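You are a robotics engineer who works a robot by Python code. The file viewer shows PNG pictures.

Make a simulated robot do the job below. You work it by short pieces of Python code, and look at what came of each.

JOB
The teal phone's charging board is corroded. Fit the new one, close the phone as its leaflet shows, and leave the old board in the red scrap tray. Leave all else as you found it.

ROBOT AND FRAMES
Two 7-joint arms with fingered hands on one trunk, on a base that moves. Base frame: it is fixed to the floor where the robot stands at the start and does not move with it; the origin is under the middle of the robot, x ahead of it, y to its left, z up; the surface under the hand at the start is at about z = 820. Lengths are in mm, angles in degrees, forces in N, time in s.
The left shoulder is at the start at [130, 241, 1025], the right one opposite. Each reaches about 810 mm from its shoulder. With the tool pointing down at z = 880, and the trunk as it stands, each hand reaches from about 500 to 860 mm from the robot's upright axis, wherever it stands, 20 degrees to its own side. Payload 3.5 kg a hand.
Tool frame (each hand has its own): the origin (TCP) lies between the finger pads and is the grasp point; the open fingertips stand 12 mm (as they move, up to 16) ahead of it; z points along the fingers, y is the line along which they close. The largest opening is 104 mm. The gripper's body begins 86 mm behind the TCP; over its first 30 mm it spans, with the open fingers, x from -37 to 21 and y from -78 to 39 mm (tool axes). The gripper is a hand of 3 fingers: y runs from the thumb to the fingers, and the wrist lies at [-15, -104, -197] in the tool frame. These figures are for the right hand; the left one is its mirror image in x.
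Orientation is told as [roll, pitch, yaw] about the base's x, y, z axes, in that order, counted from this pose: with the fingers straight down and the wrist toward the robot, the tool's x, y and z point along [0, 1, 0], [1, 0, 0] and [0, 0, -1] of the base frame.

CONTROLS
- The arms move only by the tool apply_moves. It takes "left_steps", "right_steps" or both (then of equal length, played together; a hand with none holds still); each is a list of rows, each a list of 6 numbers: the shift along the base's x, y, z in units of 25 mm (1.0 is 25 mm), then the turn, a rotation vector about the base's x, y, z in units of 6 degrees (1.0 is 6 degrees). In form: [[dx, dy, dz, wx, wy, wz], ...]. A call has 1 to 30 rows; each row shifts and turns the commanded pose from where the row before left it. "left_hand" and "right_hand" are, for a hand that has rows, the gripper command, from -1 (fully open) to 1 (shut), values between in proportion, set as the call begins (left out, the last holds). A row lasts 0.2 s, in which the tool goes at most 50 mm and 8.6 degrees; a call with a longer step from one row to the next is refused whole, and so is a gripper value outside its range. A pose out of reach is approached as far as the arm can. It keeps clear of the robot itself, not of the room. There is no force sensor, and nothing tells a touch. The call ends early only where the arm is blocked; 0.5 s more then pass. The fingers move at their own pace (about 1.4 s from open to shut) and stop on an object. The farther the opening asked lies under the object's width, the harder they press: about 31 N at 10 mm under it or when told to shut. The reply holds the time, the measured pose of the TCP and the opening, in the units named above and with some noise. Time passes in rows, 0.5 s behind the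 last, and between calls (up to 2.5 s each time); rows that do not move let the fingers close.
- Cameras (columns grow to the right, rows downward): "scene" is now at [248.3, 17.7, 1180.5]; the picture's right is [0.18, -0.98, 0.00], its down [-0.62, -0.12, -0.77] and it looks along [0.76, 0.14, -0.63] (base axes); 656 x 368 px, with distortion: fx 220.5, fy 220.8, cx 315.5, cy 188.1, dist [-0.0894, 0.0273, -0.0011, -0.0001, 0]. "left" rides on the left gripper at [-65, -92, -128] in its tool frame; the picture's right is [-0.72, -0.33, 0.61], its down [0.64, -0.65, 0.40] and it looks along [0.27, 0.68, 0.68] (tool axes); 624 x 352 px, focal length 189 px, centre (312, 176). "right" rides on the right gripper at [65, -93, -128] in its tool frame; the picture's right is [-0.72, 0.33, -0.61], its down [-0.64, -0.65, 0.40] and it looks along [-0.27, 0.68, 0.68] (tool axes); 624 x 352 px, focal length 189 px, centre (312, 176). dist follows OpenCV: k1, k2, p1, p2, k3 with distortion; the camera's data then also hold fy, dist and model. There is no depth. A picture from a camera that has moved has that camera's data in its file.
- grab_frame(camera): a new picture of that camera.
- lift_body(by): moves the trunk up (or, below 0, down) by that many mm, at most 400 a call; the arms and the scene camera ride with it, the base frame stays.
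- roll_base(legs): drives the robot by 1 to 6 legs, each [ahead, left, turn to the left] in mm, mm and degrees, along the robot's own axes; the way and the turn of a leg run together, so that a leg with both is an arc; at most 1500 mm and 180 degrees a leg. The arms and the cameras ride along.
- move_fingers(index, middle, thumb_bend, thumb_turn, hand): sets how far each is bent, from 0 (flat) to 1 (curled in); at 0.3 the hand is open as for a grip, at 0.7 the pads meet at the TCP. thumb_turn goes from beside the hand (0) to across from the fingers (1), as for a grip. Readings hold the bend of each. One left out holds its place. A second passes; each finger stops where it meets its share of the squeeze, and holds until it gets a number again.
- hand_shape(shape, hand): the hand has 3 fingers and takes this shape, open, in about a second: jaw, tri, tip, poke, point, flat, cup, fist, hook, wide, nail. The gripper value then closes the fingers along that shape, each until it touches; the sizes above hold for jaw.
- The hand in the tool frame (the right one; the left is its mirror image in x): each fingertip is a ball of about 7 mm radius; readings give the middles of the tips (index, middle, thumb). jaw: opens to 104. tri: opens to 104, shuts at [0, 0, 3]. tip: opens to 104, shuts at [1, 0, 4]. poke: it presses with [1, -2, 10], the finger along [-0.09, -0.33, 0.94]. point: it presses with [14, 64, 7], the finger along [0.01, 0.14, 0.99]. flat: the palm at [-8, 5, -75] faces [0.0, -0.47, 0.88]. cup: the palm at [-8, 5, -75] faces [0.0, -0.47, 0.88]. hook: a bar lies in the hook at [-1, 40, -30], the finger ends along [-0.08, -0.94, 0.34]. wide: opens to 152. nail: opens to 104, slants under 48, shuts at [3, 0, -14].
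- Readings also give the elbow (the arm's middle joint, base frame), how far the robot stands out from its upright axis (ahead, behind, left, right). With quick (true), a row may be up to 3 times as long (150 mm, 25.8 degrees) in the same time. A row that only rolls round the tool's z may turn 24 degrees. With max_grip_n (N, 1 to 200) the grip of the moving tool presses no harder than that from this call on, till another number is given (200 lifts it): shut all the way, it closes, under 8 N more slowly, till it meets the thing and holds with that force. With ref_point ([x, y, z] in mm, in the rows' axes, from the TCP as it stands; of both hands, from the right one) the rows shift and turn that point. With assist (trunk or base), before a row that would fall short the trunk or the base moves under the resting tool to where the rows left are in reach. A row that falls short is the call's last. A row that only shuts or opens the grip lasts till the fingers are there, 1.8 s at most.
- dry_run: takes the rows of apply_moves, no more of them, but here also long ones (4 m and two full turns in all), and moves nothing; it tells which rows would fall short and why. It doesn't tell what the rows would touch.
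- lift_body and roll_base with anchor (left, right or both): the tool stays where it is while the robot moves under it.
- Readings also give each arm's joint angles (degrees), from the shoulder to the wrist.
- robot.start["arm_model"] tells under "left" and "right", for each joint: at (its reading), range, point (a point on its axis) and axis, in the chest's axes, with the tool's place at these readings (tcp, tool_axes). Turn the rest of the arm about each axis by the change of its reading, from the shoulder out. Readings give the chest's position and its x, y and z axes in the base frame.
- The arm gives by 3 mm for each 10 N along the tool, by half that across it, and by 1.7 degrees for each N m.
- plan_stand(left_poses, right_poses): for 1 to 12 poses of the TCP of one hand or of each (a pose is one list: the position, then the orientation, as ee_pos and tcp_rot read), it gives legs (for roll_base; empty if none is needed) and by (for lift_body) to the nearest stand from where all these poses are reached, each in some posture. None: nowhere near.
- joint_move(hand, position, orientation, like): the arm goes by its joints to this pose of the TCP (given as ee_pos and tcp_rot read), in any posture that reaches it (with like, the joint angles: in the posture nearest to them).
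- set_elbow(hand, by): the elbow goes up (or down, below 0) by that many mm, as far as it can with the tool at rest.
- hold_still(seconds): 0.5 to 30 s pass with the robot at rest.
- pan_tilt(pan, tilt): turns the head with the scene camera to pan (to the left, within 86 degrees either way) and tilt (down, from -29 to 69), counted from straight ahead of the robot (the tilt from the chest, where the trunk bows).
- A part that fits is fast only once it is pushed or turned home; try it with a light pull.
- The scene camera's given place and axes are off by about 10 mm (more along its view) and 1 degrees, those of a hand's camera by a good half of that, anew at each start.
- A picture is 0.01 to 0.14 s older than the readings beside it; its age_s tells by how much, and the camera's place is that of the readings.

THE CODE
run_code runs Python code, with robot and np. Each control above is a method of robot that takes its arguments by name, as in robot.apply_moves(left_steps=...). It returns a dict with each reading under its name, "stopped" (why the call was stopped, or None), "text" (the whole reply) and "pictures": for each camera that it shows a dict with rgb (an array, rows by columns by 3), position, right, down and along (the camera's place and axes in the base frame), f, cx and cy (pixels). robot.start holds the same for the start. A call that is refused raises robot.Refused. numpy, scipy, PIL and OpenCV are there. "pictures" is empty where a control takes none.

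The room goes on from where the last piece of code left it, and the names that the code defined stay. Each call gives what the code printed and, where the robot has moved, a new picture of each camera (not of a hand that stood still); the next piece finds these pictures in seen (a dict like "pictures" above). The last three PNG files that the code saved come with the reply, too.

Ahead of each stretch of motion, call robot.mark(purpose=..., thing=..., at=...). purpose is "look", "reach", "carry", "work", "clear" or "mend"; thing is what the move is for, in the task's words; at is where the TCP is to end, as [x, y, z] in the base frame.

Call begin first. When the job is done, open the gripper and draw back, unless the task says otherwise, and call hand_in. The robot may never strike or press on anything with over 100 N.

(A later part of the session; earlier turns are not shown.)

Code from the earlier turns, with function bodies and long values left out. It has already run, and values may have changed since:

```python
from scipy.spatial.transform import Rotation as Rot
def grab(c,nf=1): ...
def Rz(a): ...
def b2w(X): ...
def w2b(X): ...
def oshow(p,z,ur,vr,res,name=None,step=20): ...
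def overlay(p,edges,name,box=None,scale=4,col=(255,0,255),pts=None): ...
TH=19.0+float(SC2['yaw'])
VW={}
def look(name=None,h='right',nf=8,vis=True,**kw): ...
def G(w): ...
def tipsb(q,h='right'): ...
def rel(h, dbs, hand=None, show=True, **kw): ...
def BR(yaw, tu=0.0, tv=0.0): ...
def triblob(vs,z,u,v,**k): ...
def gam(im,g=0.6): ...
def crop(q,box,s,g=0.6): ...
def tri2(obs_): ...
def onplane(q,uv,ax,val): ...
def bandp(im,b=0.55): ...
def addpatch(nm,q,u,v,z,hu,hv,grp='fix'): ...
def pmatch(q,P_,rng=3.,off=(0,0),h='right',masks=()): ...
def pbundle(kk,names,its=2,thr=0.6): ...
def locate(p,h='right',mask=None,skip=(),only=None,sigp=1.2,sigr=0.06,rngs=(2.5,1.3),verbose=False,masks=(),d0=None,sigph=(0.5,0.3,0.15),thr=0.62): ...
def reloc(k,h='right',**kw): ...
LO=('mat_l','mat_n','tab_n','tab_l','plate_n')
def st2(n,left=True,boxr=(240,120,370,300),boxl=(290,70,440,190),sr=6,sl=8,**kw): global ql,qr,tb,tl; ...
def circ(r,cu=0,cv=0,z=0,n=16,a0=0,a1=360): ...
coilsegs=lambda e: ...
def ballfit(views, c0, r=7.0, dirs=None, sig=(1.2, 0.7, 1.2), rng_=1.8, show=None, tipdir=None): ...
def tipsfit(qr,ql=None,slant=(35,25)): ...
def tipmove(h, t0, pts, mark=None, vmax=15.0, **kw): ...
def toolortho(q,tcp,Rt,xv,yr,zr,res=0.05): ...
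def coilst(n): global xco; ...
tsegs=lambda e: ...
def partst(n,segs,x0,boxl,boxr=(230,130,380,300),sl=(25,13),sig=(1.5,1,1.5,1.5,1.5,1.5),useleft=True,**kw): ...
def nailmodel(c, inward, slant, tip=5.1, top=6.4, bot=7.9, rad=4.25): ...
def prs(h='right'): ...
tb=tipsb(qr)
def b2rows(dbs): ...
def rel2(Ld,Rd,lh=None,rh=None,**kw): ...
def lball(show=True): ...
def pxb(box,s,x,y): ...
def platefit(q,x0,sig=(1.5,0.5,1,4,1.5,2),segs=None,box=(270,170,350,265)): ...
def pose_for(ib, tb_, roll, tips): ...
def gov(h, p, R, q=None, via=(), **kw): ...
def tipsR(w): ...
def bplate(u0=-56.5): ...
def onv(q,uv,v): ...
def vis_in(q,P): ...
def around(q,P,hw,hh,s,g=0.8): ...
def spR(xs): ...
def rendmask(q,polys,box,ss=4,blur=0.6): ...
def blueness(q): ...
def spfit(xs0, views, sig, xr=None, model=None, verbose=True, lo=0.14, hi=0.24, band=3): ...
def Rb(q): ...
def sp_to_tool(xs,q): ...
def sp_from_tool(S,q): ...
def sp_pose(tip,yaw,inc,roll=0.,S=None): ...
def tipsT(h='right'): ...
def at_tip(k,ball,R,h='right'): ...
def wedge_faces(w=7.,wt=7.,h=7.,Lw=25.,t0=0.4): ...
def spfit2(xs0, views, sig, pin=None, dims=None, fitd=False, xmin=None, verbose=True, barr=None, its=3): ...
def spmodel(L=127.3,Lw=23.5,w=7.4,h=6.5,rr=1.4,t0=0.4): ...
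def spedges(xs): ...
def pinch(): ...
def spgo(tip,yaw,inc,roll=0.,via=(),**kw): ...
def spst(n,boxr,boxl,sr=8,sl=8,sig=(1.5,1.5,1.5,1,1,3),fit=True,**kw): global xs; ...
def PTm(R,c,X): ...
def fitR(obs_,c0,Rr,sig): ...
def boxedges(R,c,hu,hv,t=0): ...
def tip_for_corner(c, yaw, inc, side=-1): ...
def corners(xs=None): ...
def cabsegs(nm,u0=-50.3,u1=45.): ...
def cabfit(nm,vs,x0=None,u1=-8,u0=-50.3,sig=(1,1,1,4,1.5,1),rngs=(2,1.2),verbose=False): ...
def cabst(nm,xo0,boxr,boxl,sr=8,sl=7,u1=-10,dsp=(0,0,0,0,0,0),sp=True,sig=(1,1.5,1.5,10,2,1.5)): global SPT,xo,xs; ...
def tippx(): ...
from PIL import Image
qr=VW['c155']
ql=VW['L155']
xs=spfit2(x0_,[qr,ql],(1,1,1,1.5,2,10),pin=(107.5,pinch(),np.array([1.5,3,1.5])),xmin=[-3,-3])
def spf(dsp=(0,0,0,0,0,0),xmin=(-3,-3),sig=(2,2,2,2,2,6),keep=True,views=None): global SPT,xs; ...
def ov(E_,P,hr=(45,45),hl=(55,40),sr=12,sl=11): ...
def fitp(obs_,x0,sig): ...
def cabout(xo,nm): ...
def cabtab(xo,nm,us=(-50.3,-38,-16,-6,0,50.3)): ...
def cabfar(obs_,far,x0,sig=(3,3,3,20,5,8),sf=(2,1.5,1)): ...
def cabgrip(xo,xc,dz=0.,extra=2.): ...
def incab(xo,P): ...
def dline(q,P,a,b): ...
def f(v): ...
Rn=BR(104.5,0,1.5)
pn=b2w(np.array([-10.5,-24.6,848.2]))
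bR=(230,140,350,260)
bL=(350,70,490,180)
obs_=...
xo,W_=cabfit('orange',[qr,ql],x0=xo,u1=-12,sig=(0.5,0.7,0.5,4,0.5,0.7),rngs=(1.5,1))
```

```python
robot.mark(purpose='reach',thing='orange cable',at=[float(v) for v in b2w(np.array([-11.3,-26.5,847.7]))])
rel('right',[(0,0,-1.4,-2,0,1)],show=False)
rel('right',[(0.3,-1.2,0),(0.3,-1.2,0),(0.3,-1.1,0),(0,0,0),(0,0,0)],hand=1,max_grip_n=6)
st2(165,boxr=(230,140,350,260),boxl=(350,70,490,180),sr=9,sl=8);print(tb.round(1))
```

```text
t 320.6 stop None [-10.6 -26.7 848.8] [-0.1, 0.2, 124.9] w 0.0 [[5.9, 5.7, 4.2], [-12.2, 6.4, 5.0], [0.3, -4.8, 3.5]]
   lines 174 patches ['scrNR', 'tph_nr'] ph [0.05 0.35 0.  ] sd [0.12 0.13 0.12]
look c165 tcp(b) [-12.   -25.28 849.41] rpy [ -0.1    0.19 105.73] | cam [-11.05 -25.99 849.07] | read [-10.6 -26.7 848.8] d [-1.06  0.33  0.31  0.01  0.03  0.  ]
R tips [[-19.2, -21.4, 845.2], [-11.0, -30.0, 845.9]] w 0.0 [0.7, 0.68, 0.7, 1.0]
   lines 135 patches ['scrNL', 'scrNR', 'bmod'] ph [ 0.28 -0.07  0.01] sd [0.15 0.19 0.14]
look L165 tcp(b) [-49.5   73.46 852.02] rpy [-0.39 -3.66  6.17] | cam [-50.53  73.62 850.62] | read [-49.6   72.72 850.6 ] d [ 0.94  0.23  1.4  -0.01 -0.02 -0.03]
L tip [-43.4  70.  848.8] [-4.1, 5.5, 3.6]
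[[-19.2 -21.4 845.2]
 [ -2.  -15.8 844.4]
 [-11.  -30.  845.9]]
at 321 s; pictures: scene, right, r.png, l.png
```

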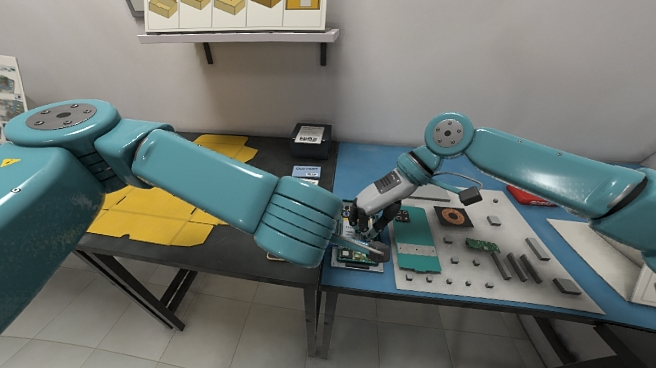

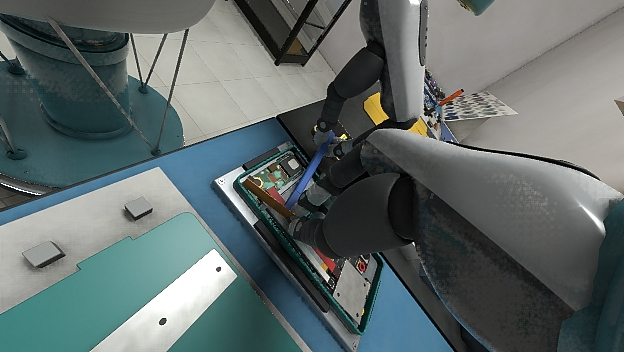

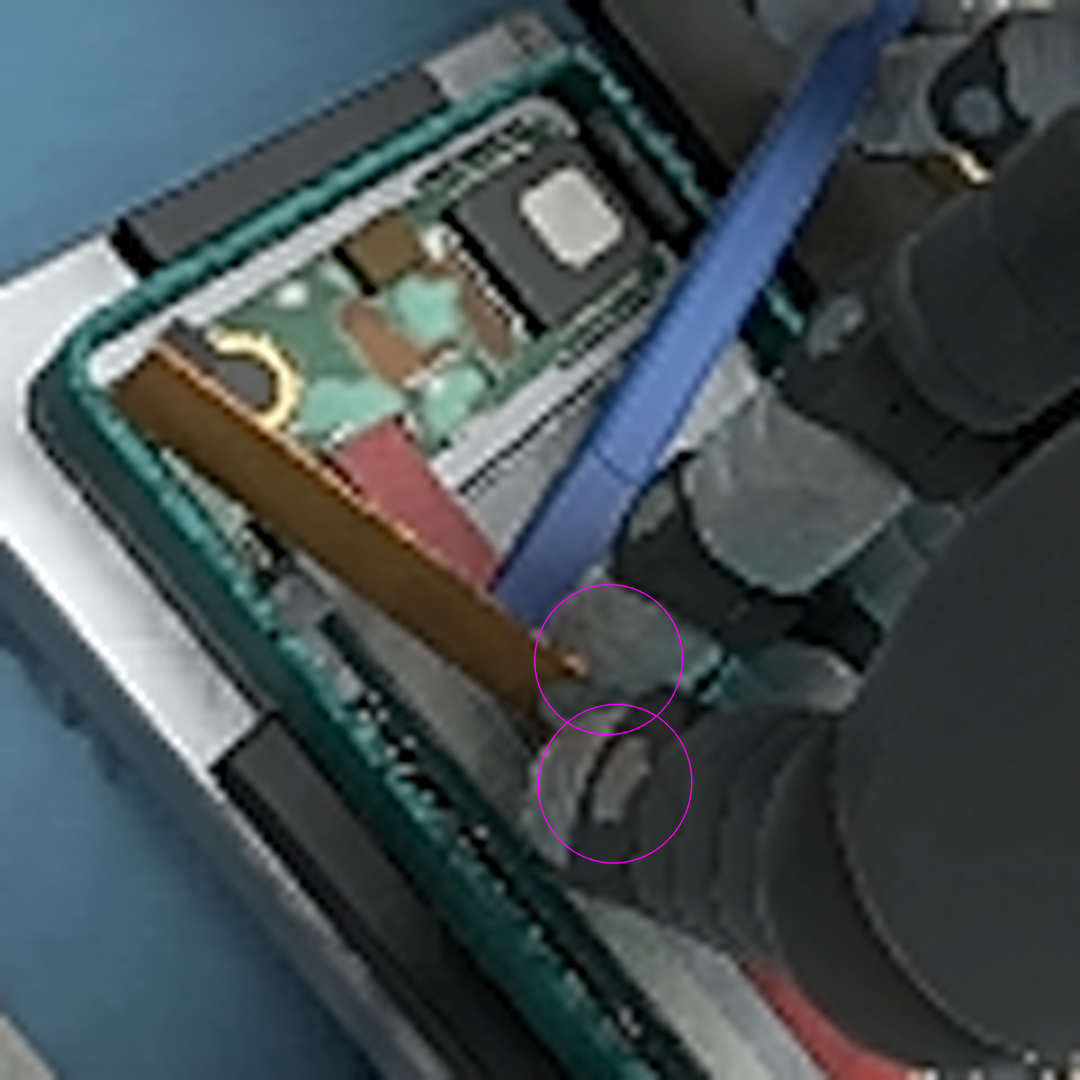

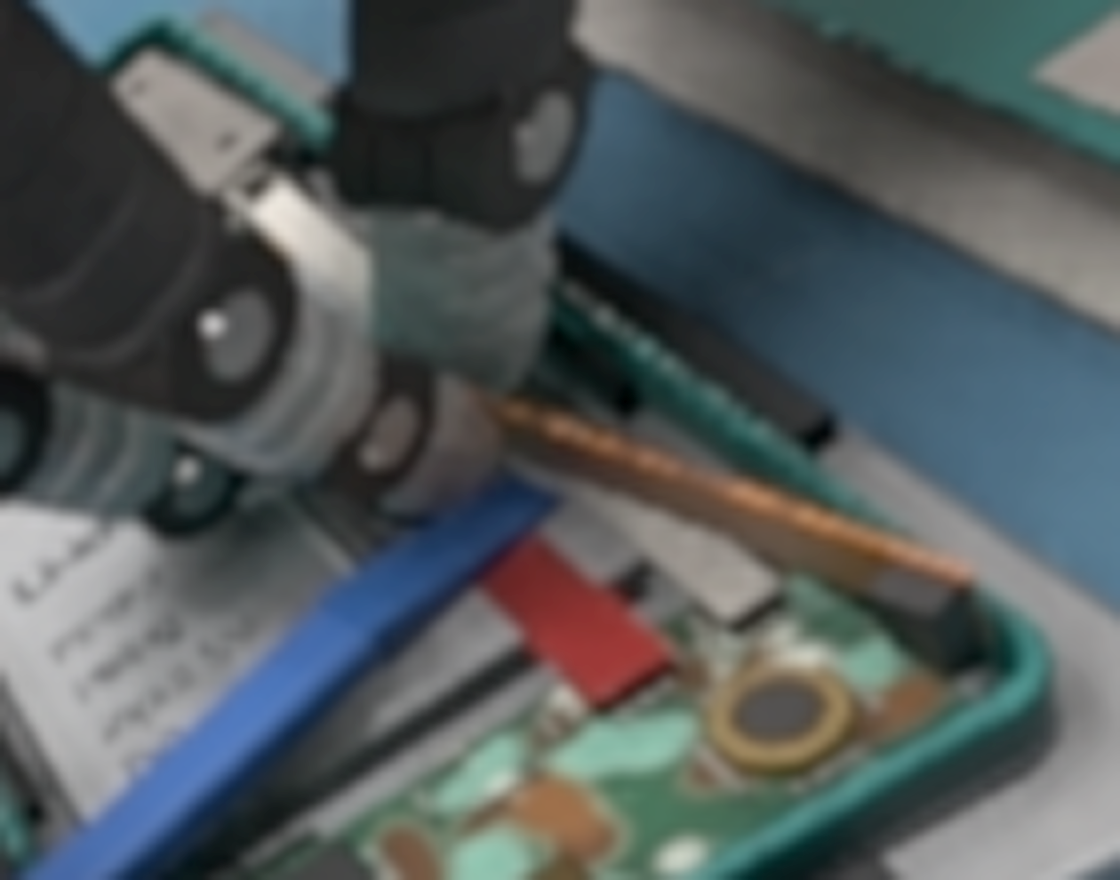

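```python
robot.mark(purpose='carry',thing='orange cable',at=[float(v) for v in b2w(np.array([-12,-26,870.]))])
rel2([(-1,5,0),(-1,5,0.5),(-1,5,0.5),(0,3,0)],[(0,0,2),(0,0,4),(0,0,7),(0,0,7)])
st2(166,boxr=(220,130,370,280),boxl=(330,50,520,190),sr=7,sl=6);print(tb.round(1))
```

```text
t 321.8 [-50.54  90.95 849.9 ] [-0.4, -3.6, 25.4] w 0.0 [[-6.5, 6.3, 3.3], [11.7, 4.7, 3.3], [-1.8, -11.4, 3.5]] [0.7, 0.71, 0.67, 1.0]
t 321.8 [ -9.22 -27.6  865.6 ] [0.2, 0.2, 125.1] w 0.0 [[5.9, 5.3, 4.2], [-10.1, 5.6, 3.5], [-0.5, -6.3, 3.6]] [0.7, 0.7, 0.7, 1.0]
   lines 166 patches ['scrNL', 'scrNR', 'tph_nr'] ph [0.05 0.35 0.  ] sd [0.15 0.14 0.14]
look c166 tcp(b) [-10.34 -26.72 865.78] rpy [  0.05   0.37 105.76] | cam [ -9.99 -27.77 865.69] | read [ -9.22 -27.6  865.6 ] d [-0.7   0.94  0.14 -0.02  0.02 -0.04]
R tips [[-17.5, -23.2, 861.6], [-8.1, -32.7, 862.2]] w 0.0 [0.7, 0.7, 0.7, 1.0]
   lines 128 patches ['scrNL', 'scrNR'] ph [0.05 0.35 0.  ] sd [0.15 0.19 0.15]
look L166 tcp(b) [-51.79  91.13 852.1 ] rpy [-0.32 -3.59  6.09] | cam [-51.17  90.03 850.36] | read [-50.54  90.95 849.9 ] d [-0.89  0.78  1.73  0.   -0.    0.04]
L tip [-44.6  85.3 849.2] [-6.5, 6.3, 3.3]
[[-17.5 -23.2 861.6]
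 [ -2.1 -18.6 862.2]
 [ -8.1 -32.7 862.2]]
at 322 s; pictures: scene, right, left, r.png, l.png
```

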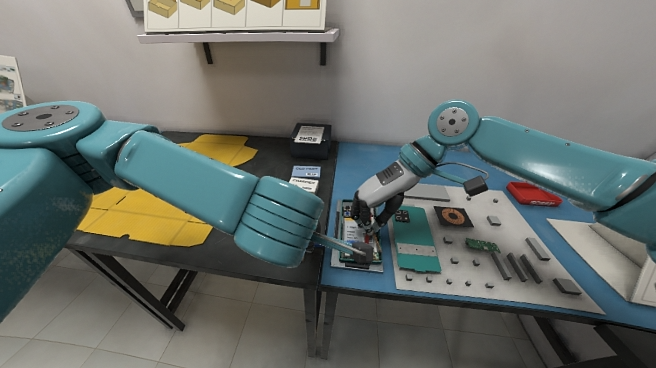

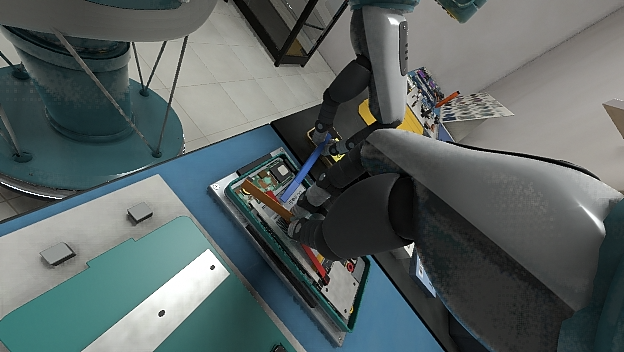

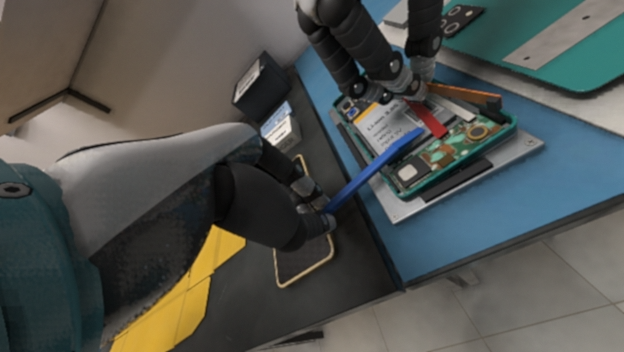

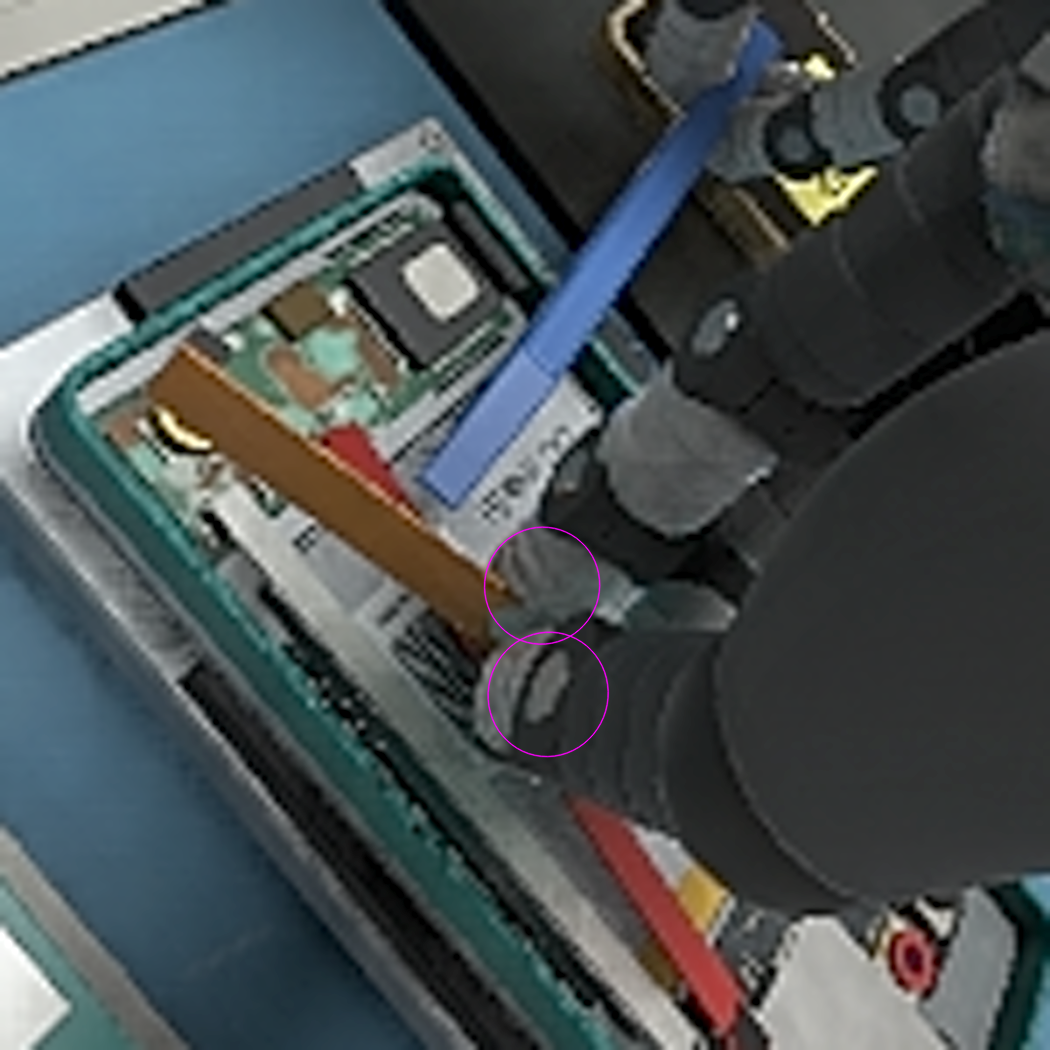

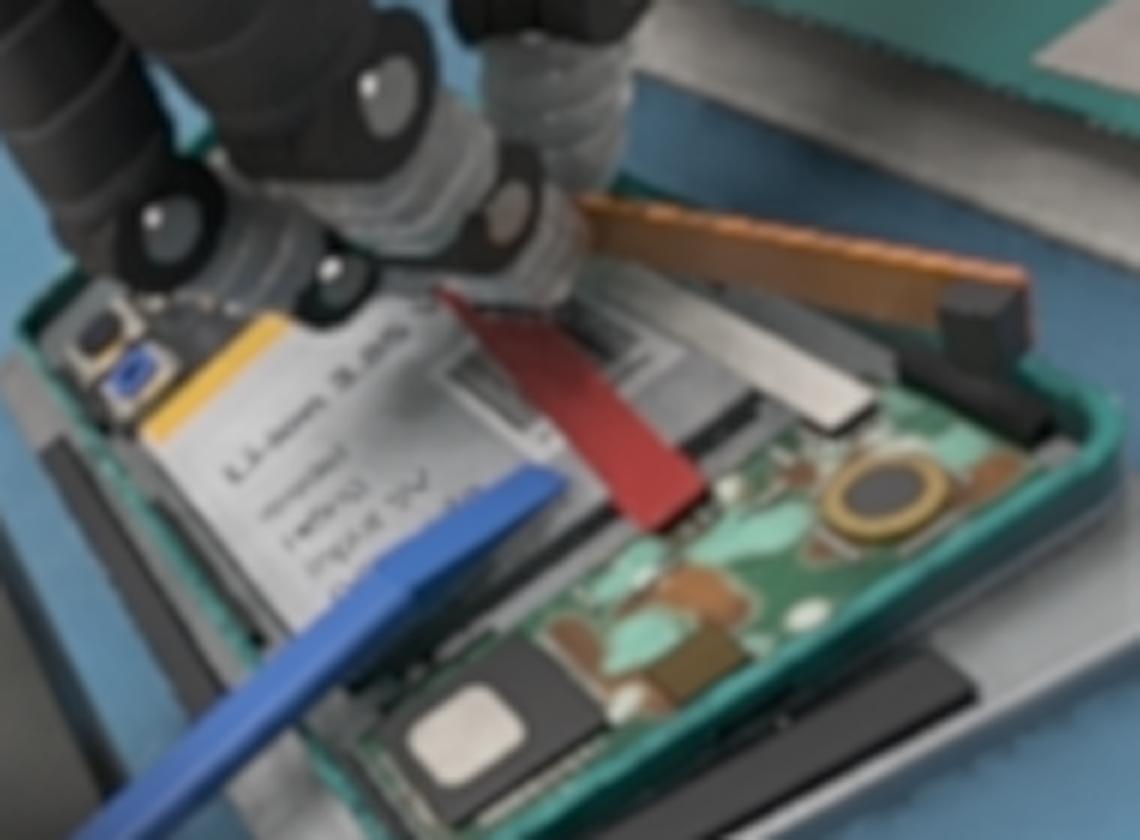

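```python
Image.fromarray(crop(qr,(270,215,375,335),10,0.7)).save('r.png')
Image.fromarray(crop(ql,(370,70,480,150),11,0.6)).save('l.png')
p=grab('scene',6);Image.fromarray(crop(p,(325,190,400,275),12,0.7)).save('s.png')
```

```text
at 322 s; pictures: r.png, l.png, s.png
```

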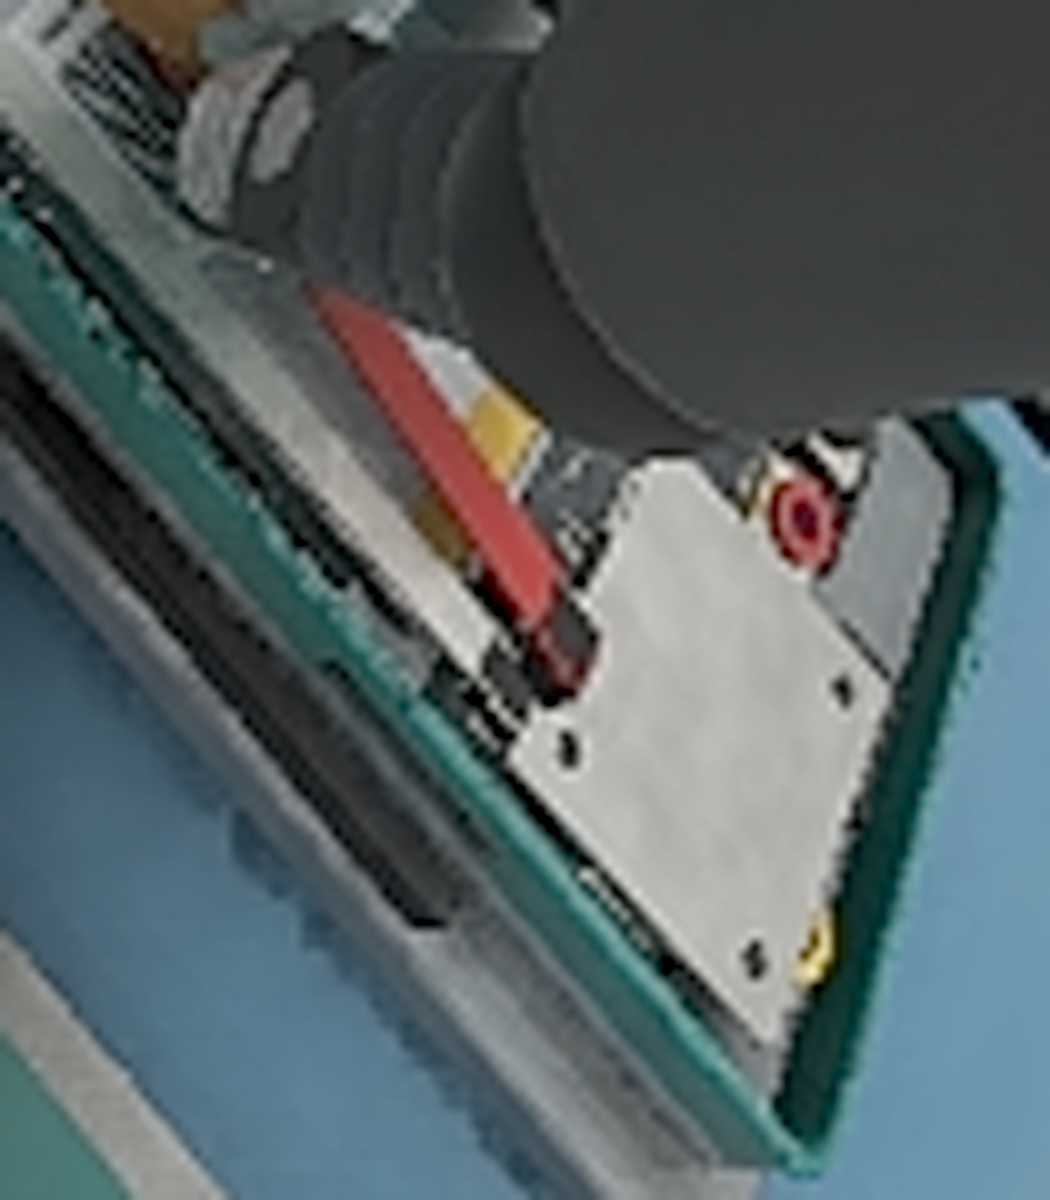

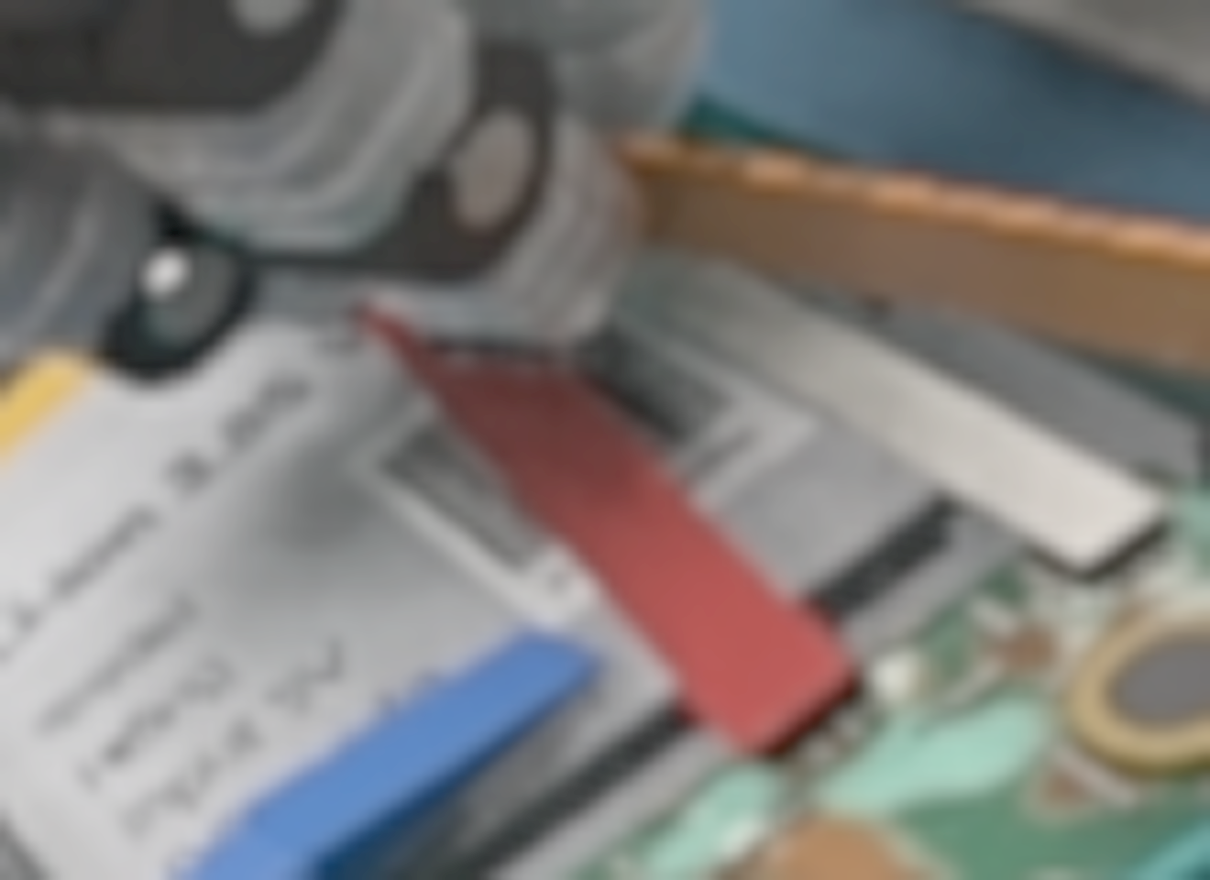

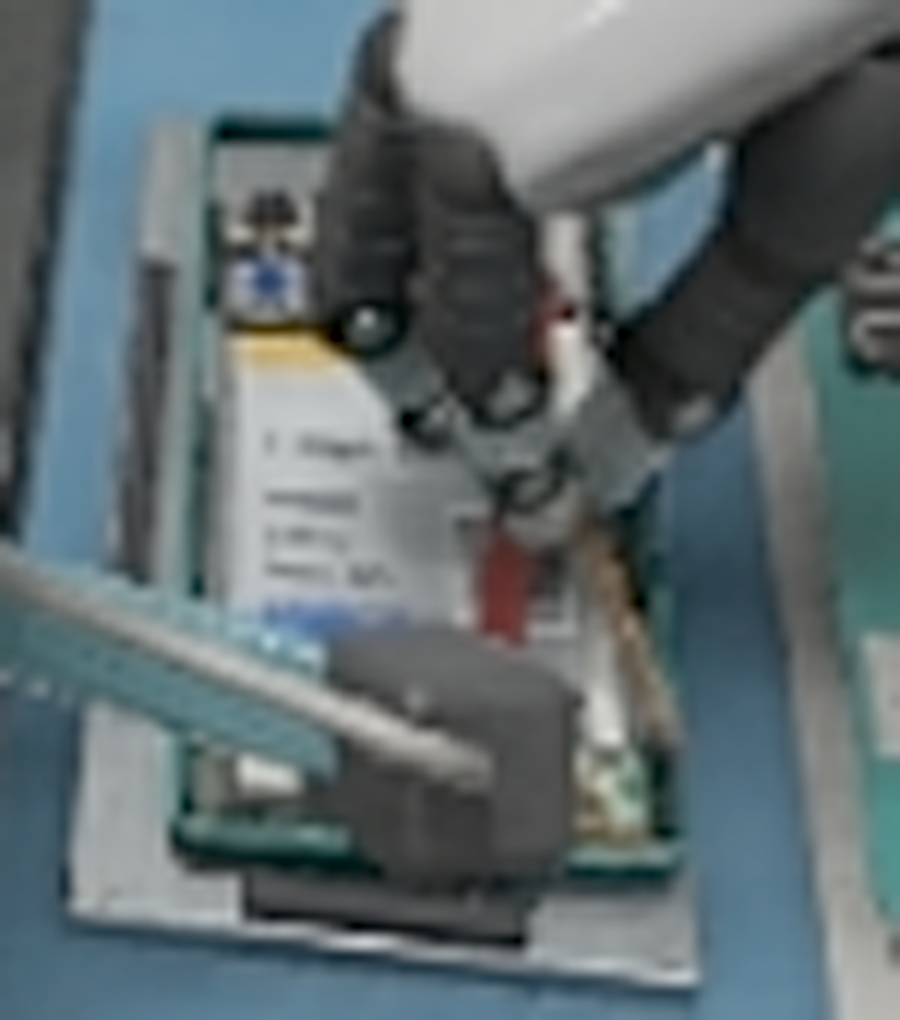

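```python
bR=(220,130,370,280);bL=(330,50,520,190)
obs_=[(qr,pxb(bR,7,185,345),(-50.3,5.4,0)),(ql,pxb(bL,6,1028,270),(-50.3,5.4,0)),(qr,pxb(bR,7,145,392),(-50.3,-5.4,0)),(ql,pxb(bL,6,1035,345),(-50.3,-5.4,0))]
xo=fitp(obs_,[-18,-29,860,95,0,13],(8,5,5,30,8,8))
xo,W_=cabfit('orange',[qr,ql],x0=xo,u1=-8,sig=(0.5,1,1,4,2,2),rngs=(2,1.2));cabtab(xo,'orange');print(incab(xo,tb).round(1))
ov(cabout(xo,'orange'),(-45,-35,860),hr=(45,40),sr=11,hl=(55,35),sl=10)
oshow(VW['L166'],834.5,(-90,120),(-180,-60),0.2,'s.png')
```

```text
fit [-15.88 -30.14 860.84  84.43  -0.61  16.21] res [-0.3  0.  -0.1 -0.  -0.3 -0.2 -0.2 -0.1]
orange [-15.55 -30.72 861.25  86.55  -1.4   15.57] near [-63.98 -44.22 860.02] far [ 32.89 -17.22 862.48]
-50.3 [[-64.2, -43.9, 865.4], [-63.8, -44.5, 854.6]]
-38 [[-52.4, -40.6, 865.7], [-51.9, -41.2, 854.9]]
-16 [[-31.2, -34.7, 866.2], [-30.7, -35.3, 855.5]]
-6 [[-21.5, -32.1, 866.5], [-21.1, -32.6, 855.7]]
0 [[-15.8, -30.4, 866.6], [-15.3, -31.0, 855.9]]
50.3 [[32.7, -16.9, 867.9], [33.1, -17.5, 857.1]]
[[ 0.2  0.8 -7.7]
 [16.2  1.1 -8. ]
 [ 6.6  0.6  3.9]]
r.png (221, 155, 311, 235) 11
l.png (402, 64, 512, 134) 10
at 322 s; pictures: r.png, l.png, s.png
```

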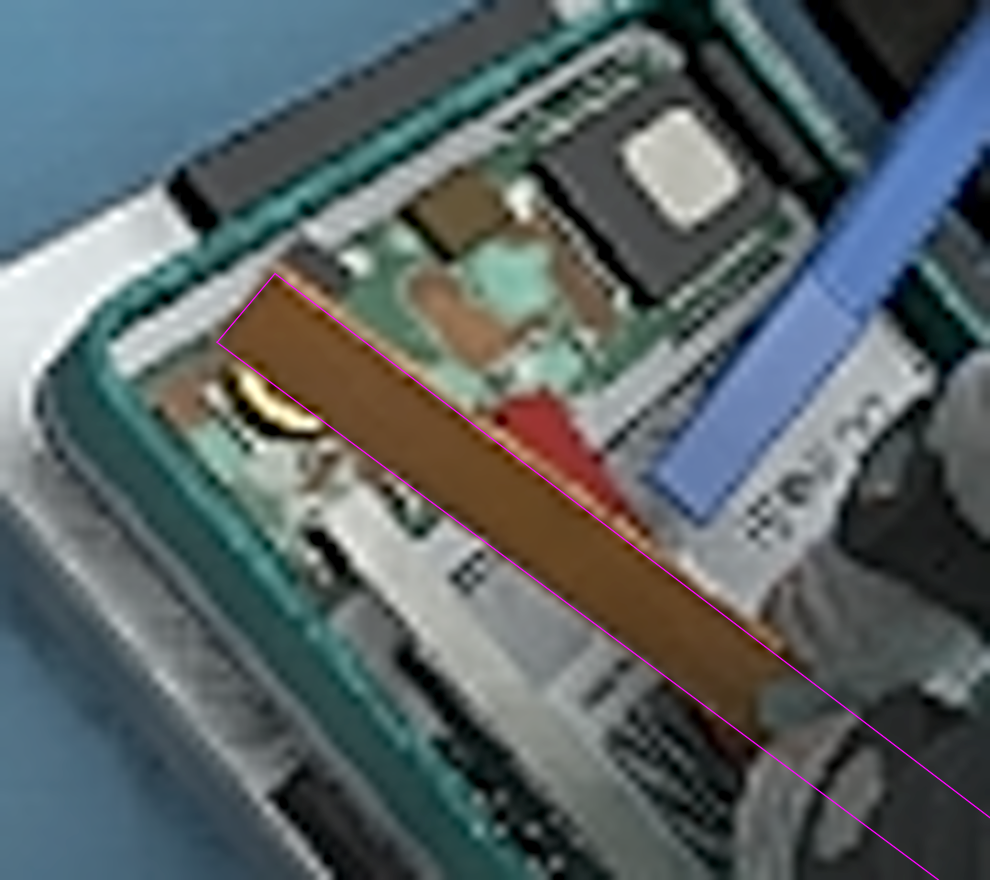

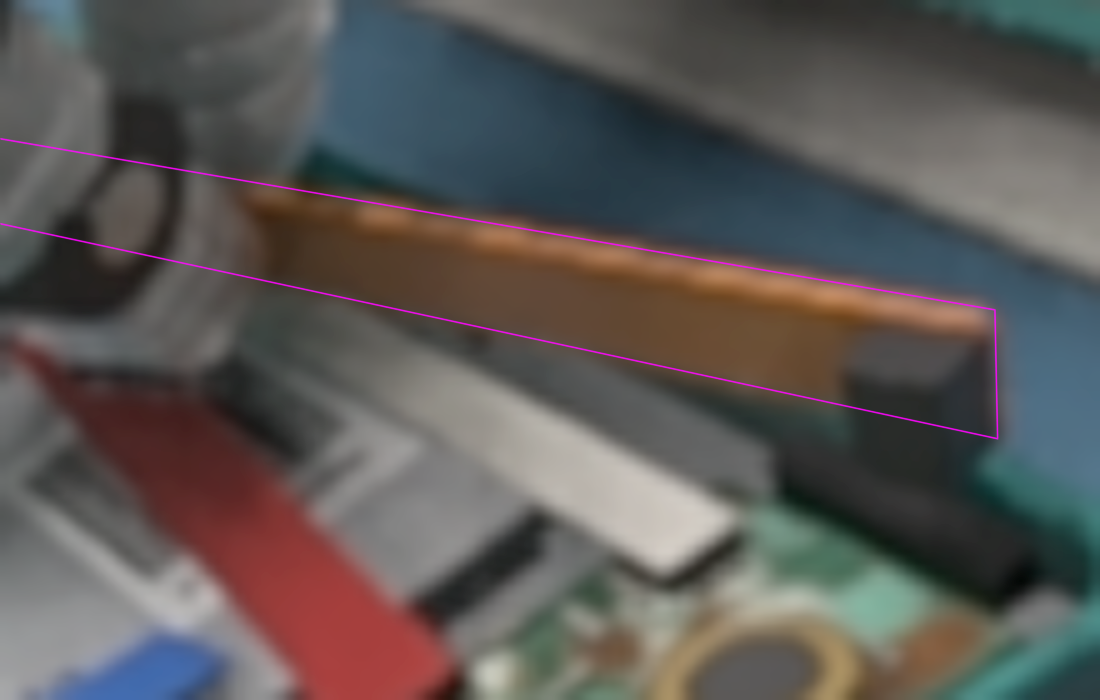

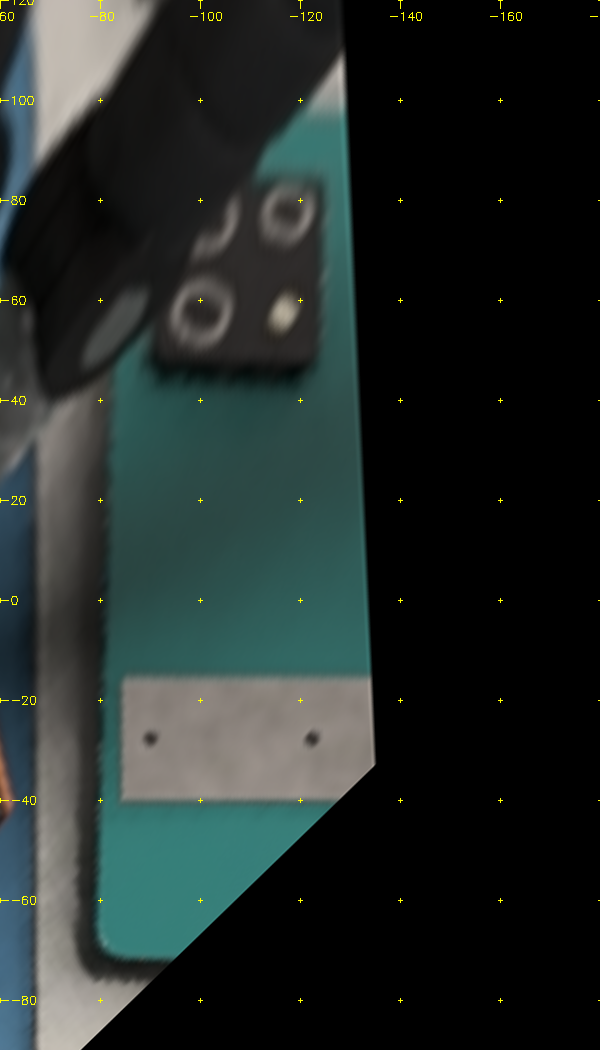

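```python
def part_to_tool(x6,q):
    Rp=Rz(TH)@Rot.from_euler('xyz',x6[3:6],degrees=True).as_matrix();return q['Rt'].T@(b2w(np.array(x6[:3],float))-q['tcp']),q['Rt'].T@Rp
def tool_for_part(x6,S):
    Rp=Rz(TH)@Rot.from_euler('xyz',x6[3:6],degrees=True).as_matrix();Rt=Rp@S[1].T;return b2w(np.array(x6[:3],float))-Rt@S[0],Rt
def part_from_tool(S,q):
    return np.concatenate([w2b(q['tcp']+q['Rt']@S[0]),Rot.from_matrix(Rz(-TH)@q['Rt']@S[1]).as_euler('xyz',degrees=True)])
SO=part_to_tool(xo,qr);print(SO[0])
p1,R1=tool_for_part([39,-140,845,87,0,0],SO);print(w2b(p1),w2b(p1+tipsT()@R1.T))
gov('right',p1,R1,q=qr,via=[tool_for_part([10,-80,864,87,0,8],SO),tool_for_part([36,-134,858,87,0,0],SO)],vmax=22,mark=('carry','orange cable'))
qr=look('c167');tb=tipsb(qr);print(tb.round(1))
x0_=part_from_tool(SO,qr);print(x0_.round(2))
xo,W_=cabfit('orange',[qr],x0=x0_,u1=-8,sig=(1,0.3,1,2,2,0.5),rngs=(2,1.2));cabtab(xo,'orange')
Image.fromarray(gam(overlay(qr,cabout(xo,'orange'),None,(180,120,420,340),4),0.8)).save('r.png')
```

```text
[ 6.09 -2.41  4.56]
[  45.2  -137.57  849.4 ] [[  39.17 -132.29  845.36]
 [  55.18 -131.93  845.66]
 [  45.63 -143.87  845.78]]
t 324.2 [  47.5  -140.31  847.2 ] [1.6, 0.1, 109.6] w 0.0 [[5.9, 5.3, 4.2], [-11.6, 5.1, 5.2], [-0.5, -6.3, 3.6]] [0.7, 0.7, 0.7, 1.0]
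   lines 153 patches ['scrNR', 'tph_fr', 'tph_nr', 'blue', 'bLi', 'bmod', 'binp'] ph [ 0.33 -0.17 -0.2 ] sd [0.15 0.1  0.13]
look c167 tcp(b) [  46.6  -138.79  849.52] rpy [ 1.58  0.15 90.26] | cam [  46.94 -138.04  850.07] | read [  47.5  -140.31  847.2 ] d [-0.03 -0.77 -0.51 -0.02  0.05 -0.03]
[[  40.6 -133.5  845.5]
 [  58.  -133.6  844. ]
 [  47.  -145.1  845.9]]
[  40.39 -141.24  845.14   86.77    0.13    0.06]
orange [  39.81 -141.22  845.45   84.78   -0.2     0.12] near [ -10.49 -141.33  845.27] far [  90.11 -141.11  845.63]
-50.3 [[-10.5, -140.8, 850.7], [-10.5, -141.8, 839.9]]
-38 [[1.8, -140.8, 850.7], [1.8, -141.8, 839.9]]
-16 [[23.8, -140.8, 850.8], [23.8, -141.7, 840.0]]
-6 [[33.8, -140.7, 850.8], [33.8, -141.7, 840.1]]
0 [[39.8, -140.7, 850.8], [39.8, -141.7, 840.1]]
50.3 [[90.1, -140.6, 851.0], [90.1, -141.6, 840.3]]
at 324 s; pictures: scene, right, r.png
```

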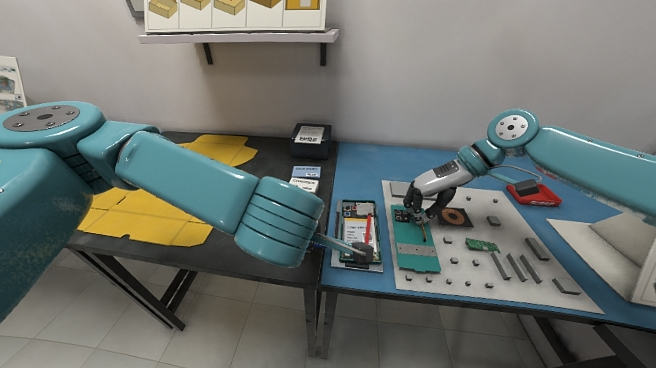

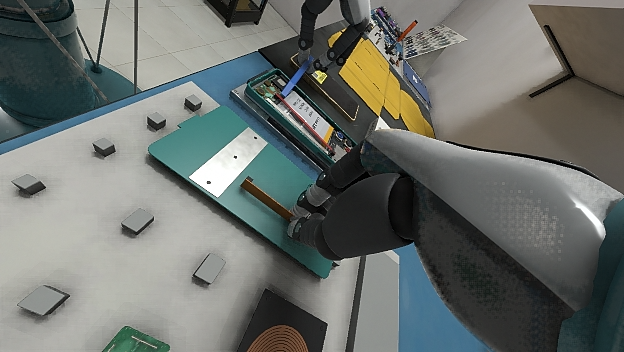

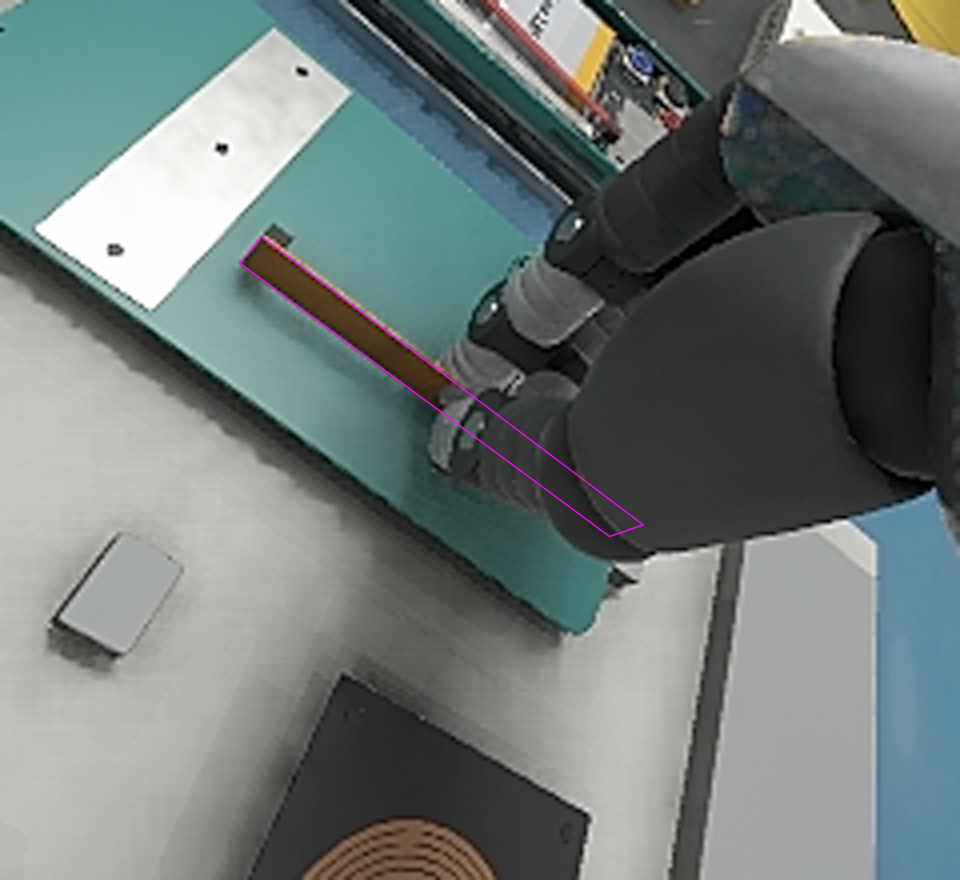

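```python
robot.mark(purpose='carry',thing='orange cable',at=[float(v) for v in b2w(np.array([45.6,-138,844.6]))])
rel('right',[(-0.5,0.5,-2.5),(-0.3,0.3,-1.6),(0,0,-0.8),(0,0,0)])
rel('right',[(0,0,0)],hand=G(7))
qr=look('c168');tb=tipsb(qr);print(tb.round(1))
x0_=np.array([39,-140.3,839.9,88,0,0.1])
xo,W_=cabfit('orange',[qr],x0=x0_,u1=-8,sig=(1,1,0.3,10,0.2,1),rngs=(3,2,1.2));cabtab(xo,'orange')
Image.fromarray(np.hstack([gam(overlay(qr,cabout(xo,'orange'),None,(225,160,315,250),8),0.8),crop(qr,(225,160,315,250),8,0.8)])).save('r.png')
```

```text
t 325.0 stop None [  46.94 -139.16  848.  ] [1.3, 0.1, 109.6] w 0.0 [[5.9, 5.3, 4.2], [-10.8, 4.1, 4.0], [-0.5, -6.3, 3.6]]
t 326.5 stop None [  44.32 -139.09  846.5 ] [1.4, 0.2, 109.6] w 11.5 [[5.5, 11.7, 3.7], [-11.6, 10.4, 3.3], [0.5, -13.8, 1.9]]
   lines 153 patches ['scrNR', 'tph_fr', 'tph_nr', 'blue', 'bLi', 'bmod', 'binp'] ph [ 0.26 -0.15 -0.2 ] sd [0.14 0.1  0.13]
look c168 tcp(b) [  44.21 -137.61  847.21] rpy [ 1.47  0.16 90.29] | cam [  44.47 -138.2   847.05] | read [  44.32 -139.09  846.5 ] d [-0.37  0.47  0.18 -0.    0.02  0.01]
[[  38.6 -126.   843.6]
 [  55.7 -127.2  843.6]
 [  43.7 -151.4  845.4]]
orange [  37.83 -138.75  839.98   90.33   -0.01    0.57] near [ -12.47 -139.25  839.97] far [  88.13 -138.24  839.99]
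-50.3 [[-12.5, -139.3, 845.4], [-12.5, -139.2, 834.6]]
-38 [[-0.2, -139.2, 845.4], [-0.2, -139.1, 834.6]]
-16 [[21.8, -138.9, 845.4], [21.8, -138.9, 834.6]]
-6 [[31.8, -138.8, 845.4], [31.8, -138.8, 834.6]]
0 [[37.8, -138.8, 845.4], [37.8, -138.7, 834.6]]
50.3 [[88.1, -138.3, 845.4], [88.1, -138.2, 834.6]]
at 327 s; pictures: scene, right, r.png
```

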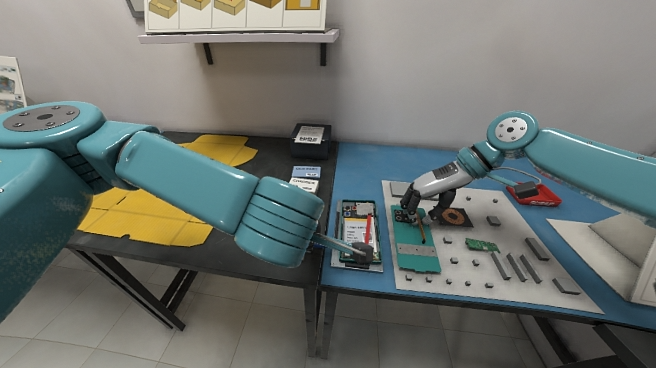

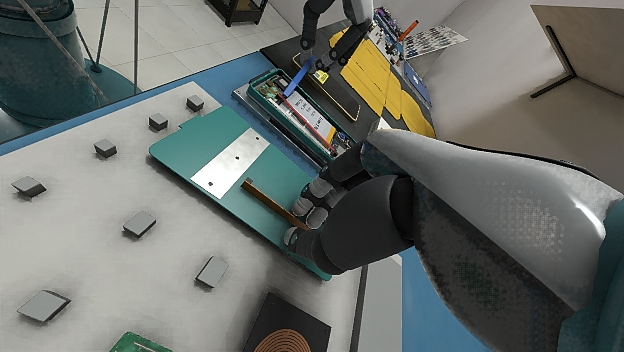

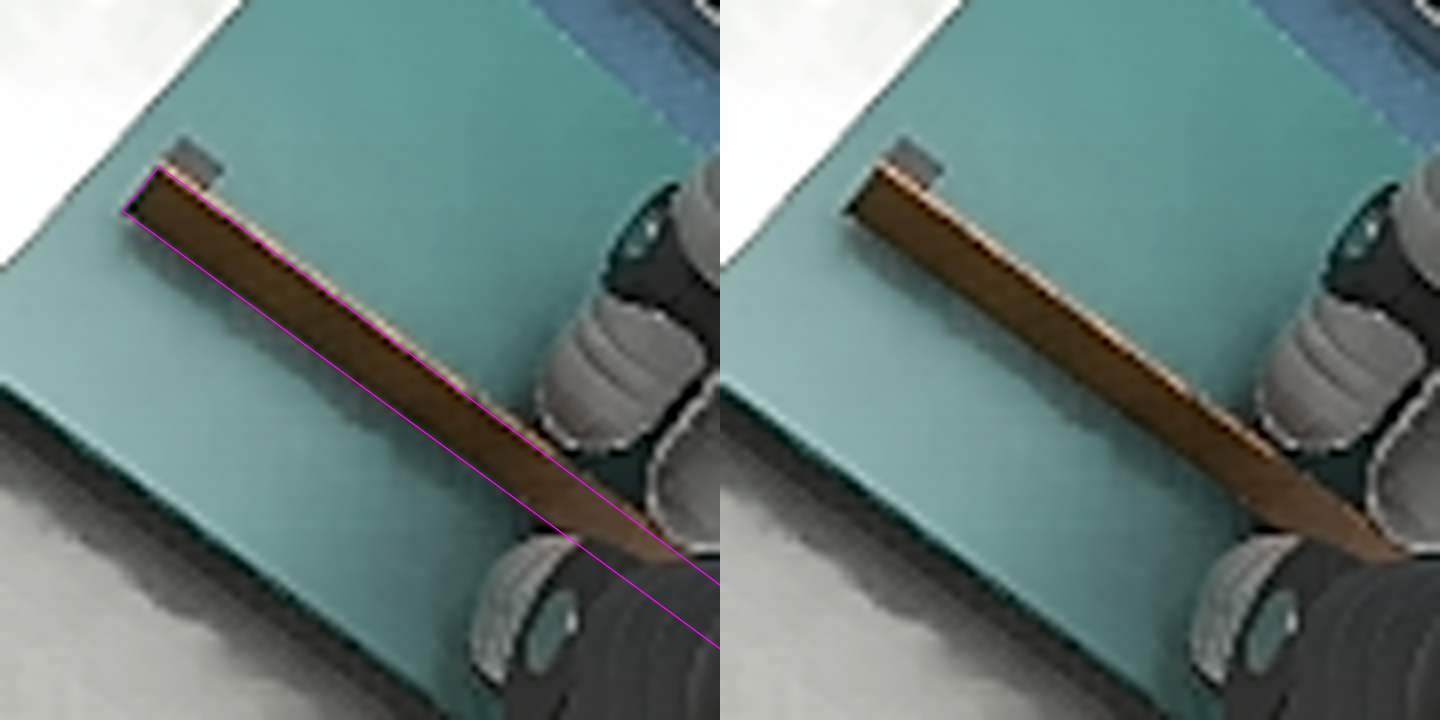

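```python
ORANGE_ST=xo.copy()
ql=look('L168','left',nf=12,only=LO);tl=tipsb(ql,'left')
Image.fromarray(crop(ql,(335,55,505,205),7,0.8)).save('l.png')
Image.fromarray(crop(qr,(235,60,365,180),9,0.8)).save('r.png')
oshow(ql,838,(-80,100),(-60,45),0.15,'s.png',10)
```

```text
lines 134 patches ['scrNL', 'scrNR'] ph [0.05 0.35 0.  ] sd [0.14 0.19 0.15]
look L168 tcp(b) [-51.98  91.11 852.24] rpy [-0.32 -3.62  6.09] | cam [-51.38  89.93 850.5 ] | read [-50.7   90.79 850.  ] d [-0.92  0.87  1.71  0.01 -0.01  0.03]
at 327 s; pictures: l.png, r.png, s.png
```

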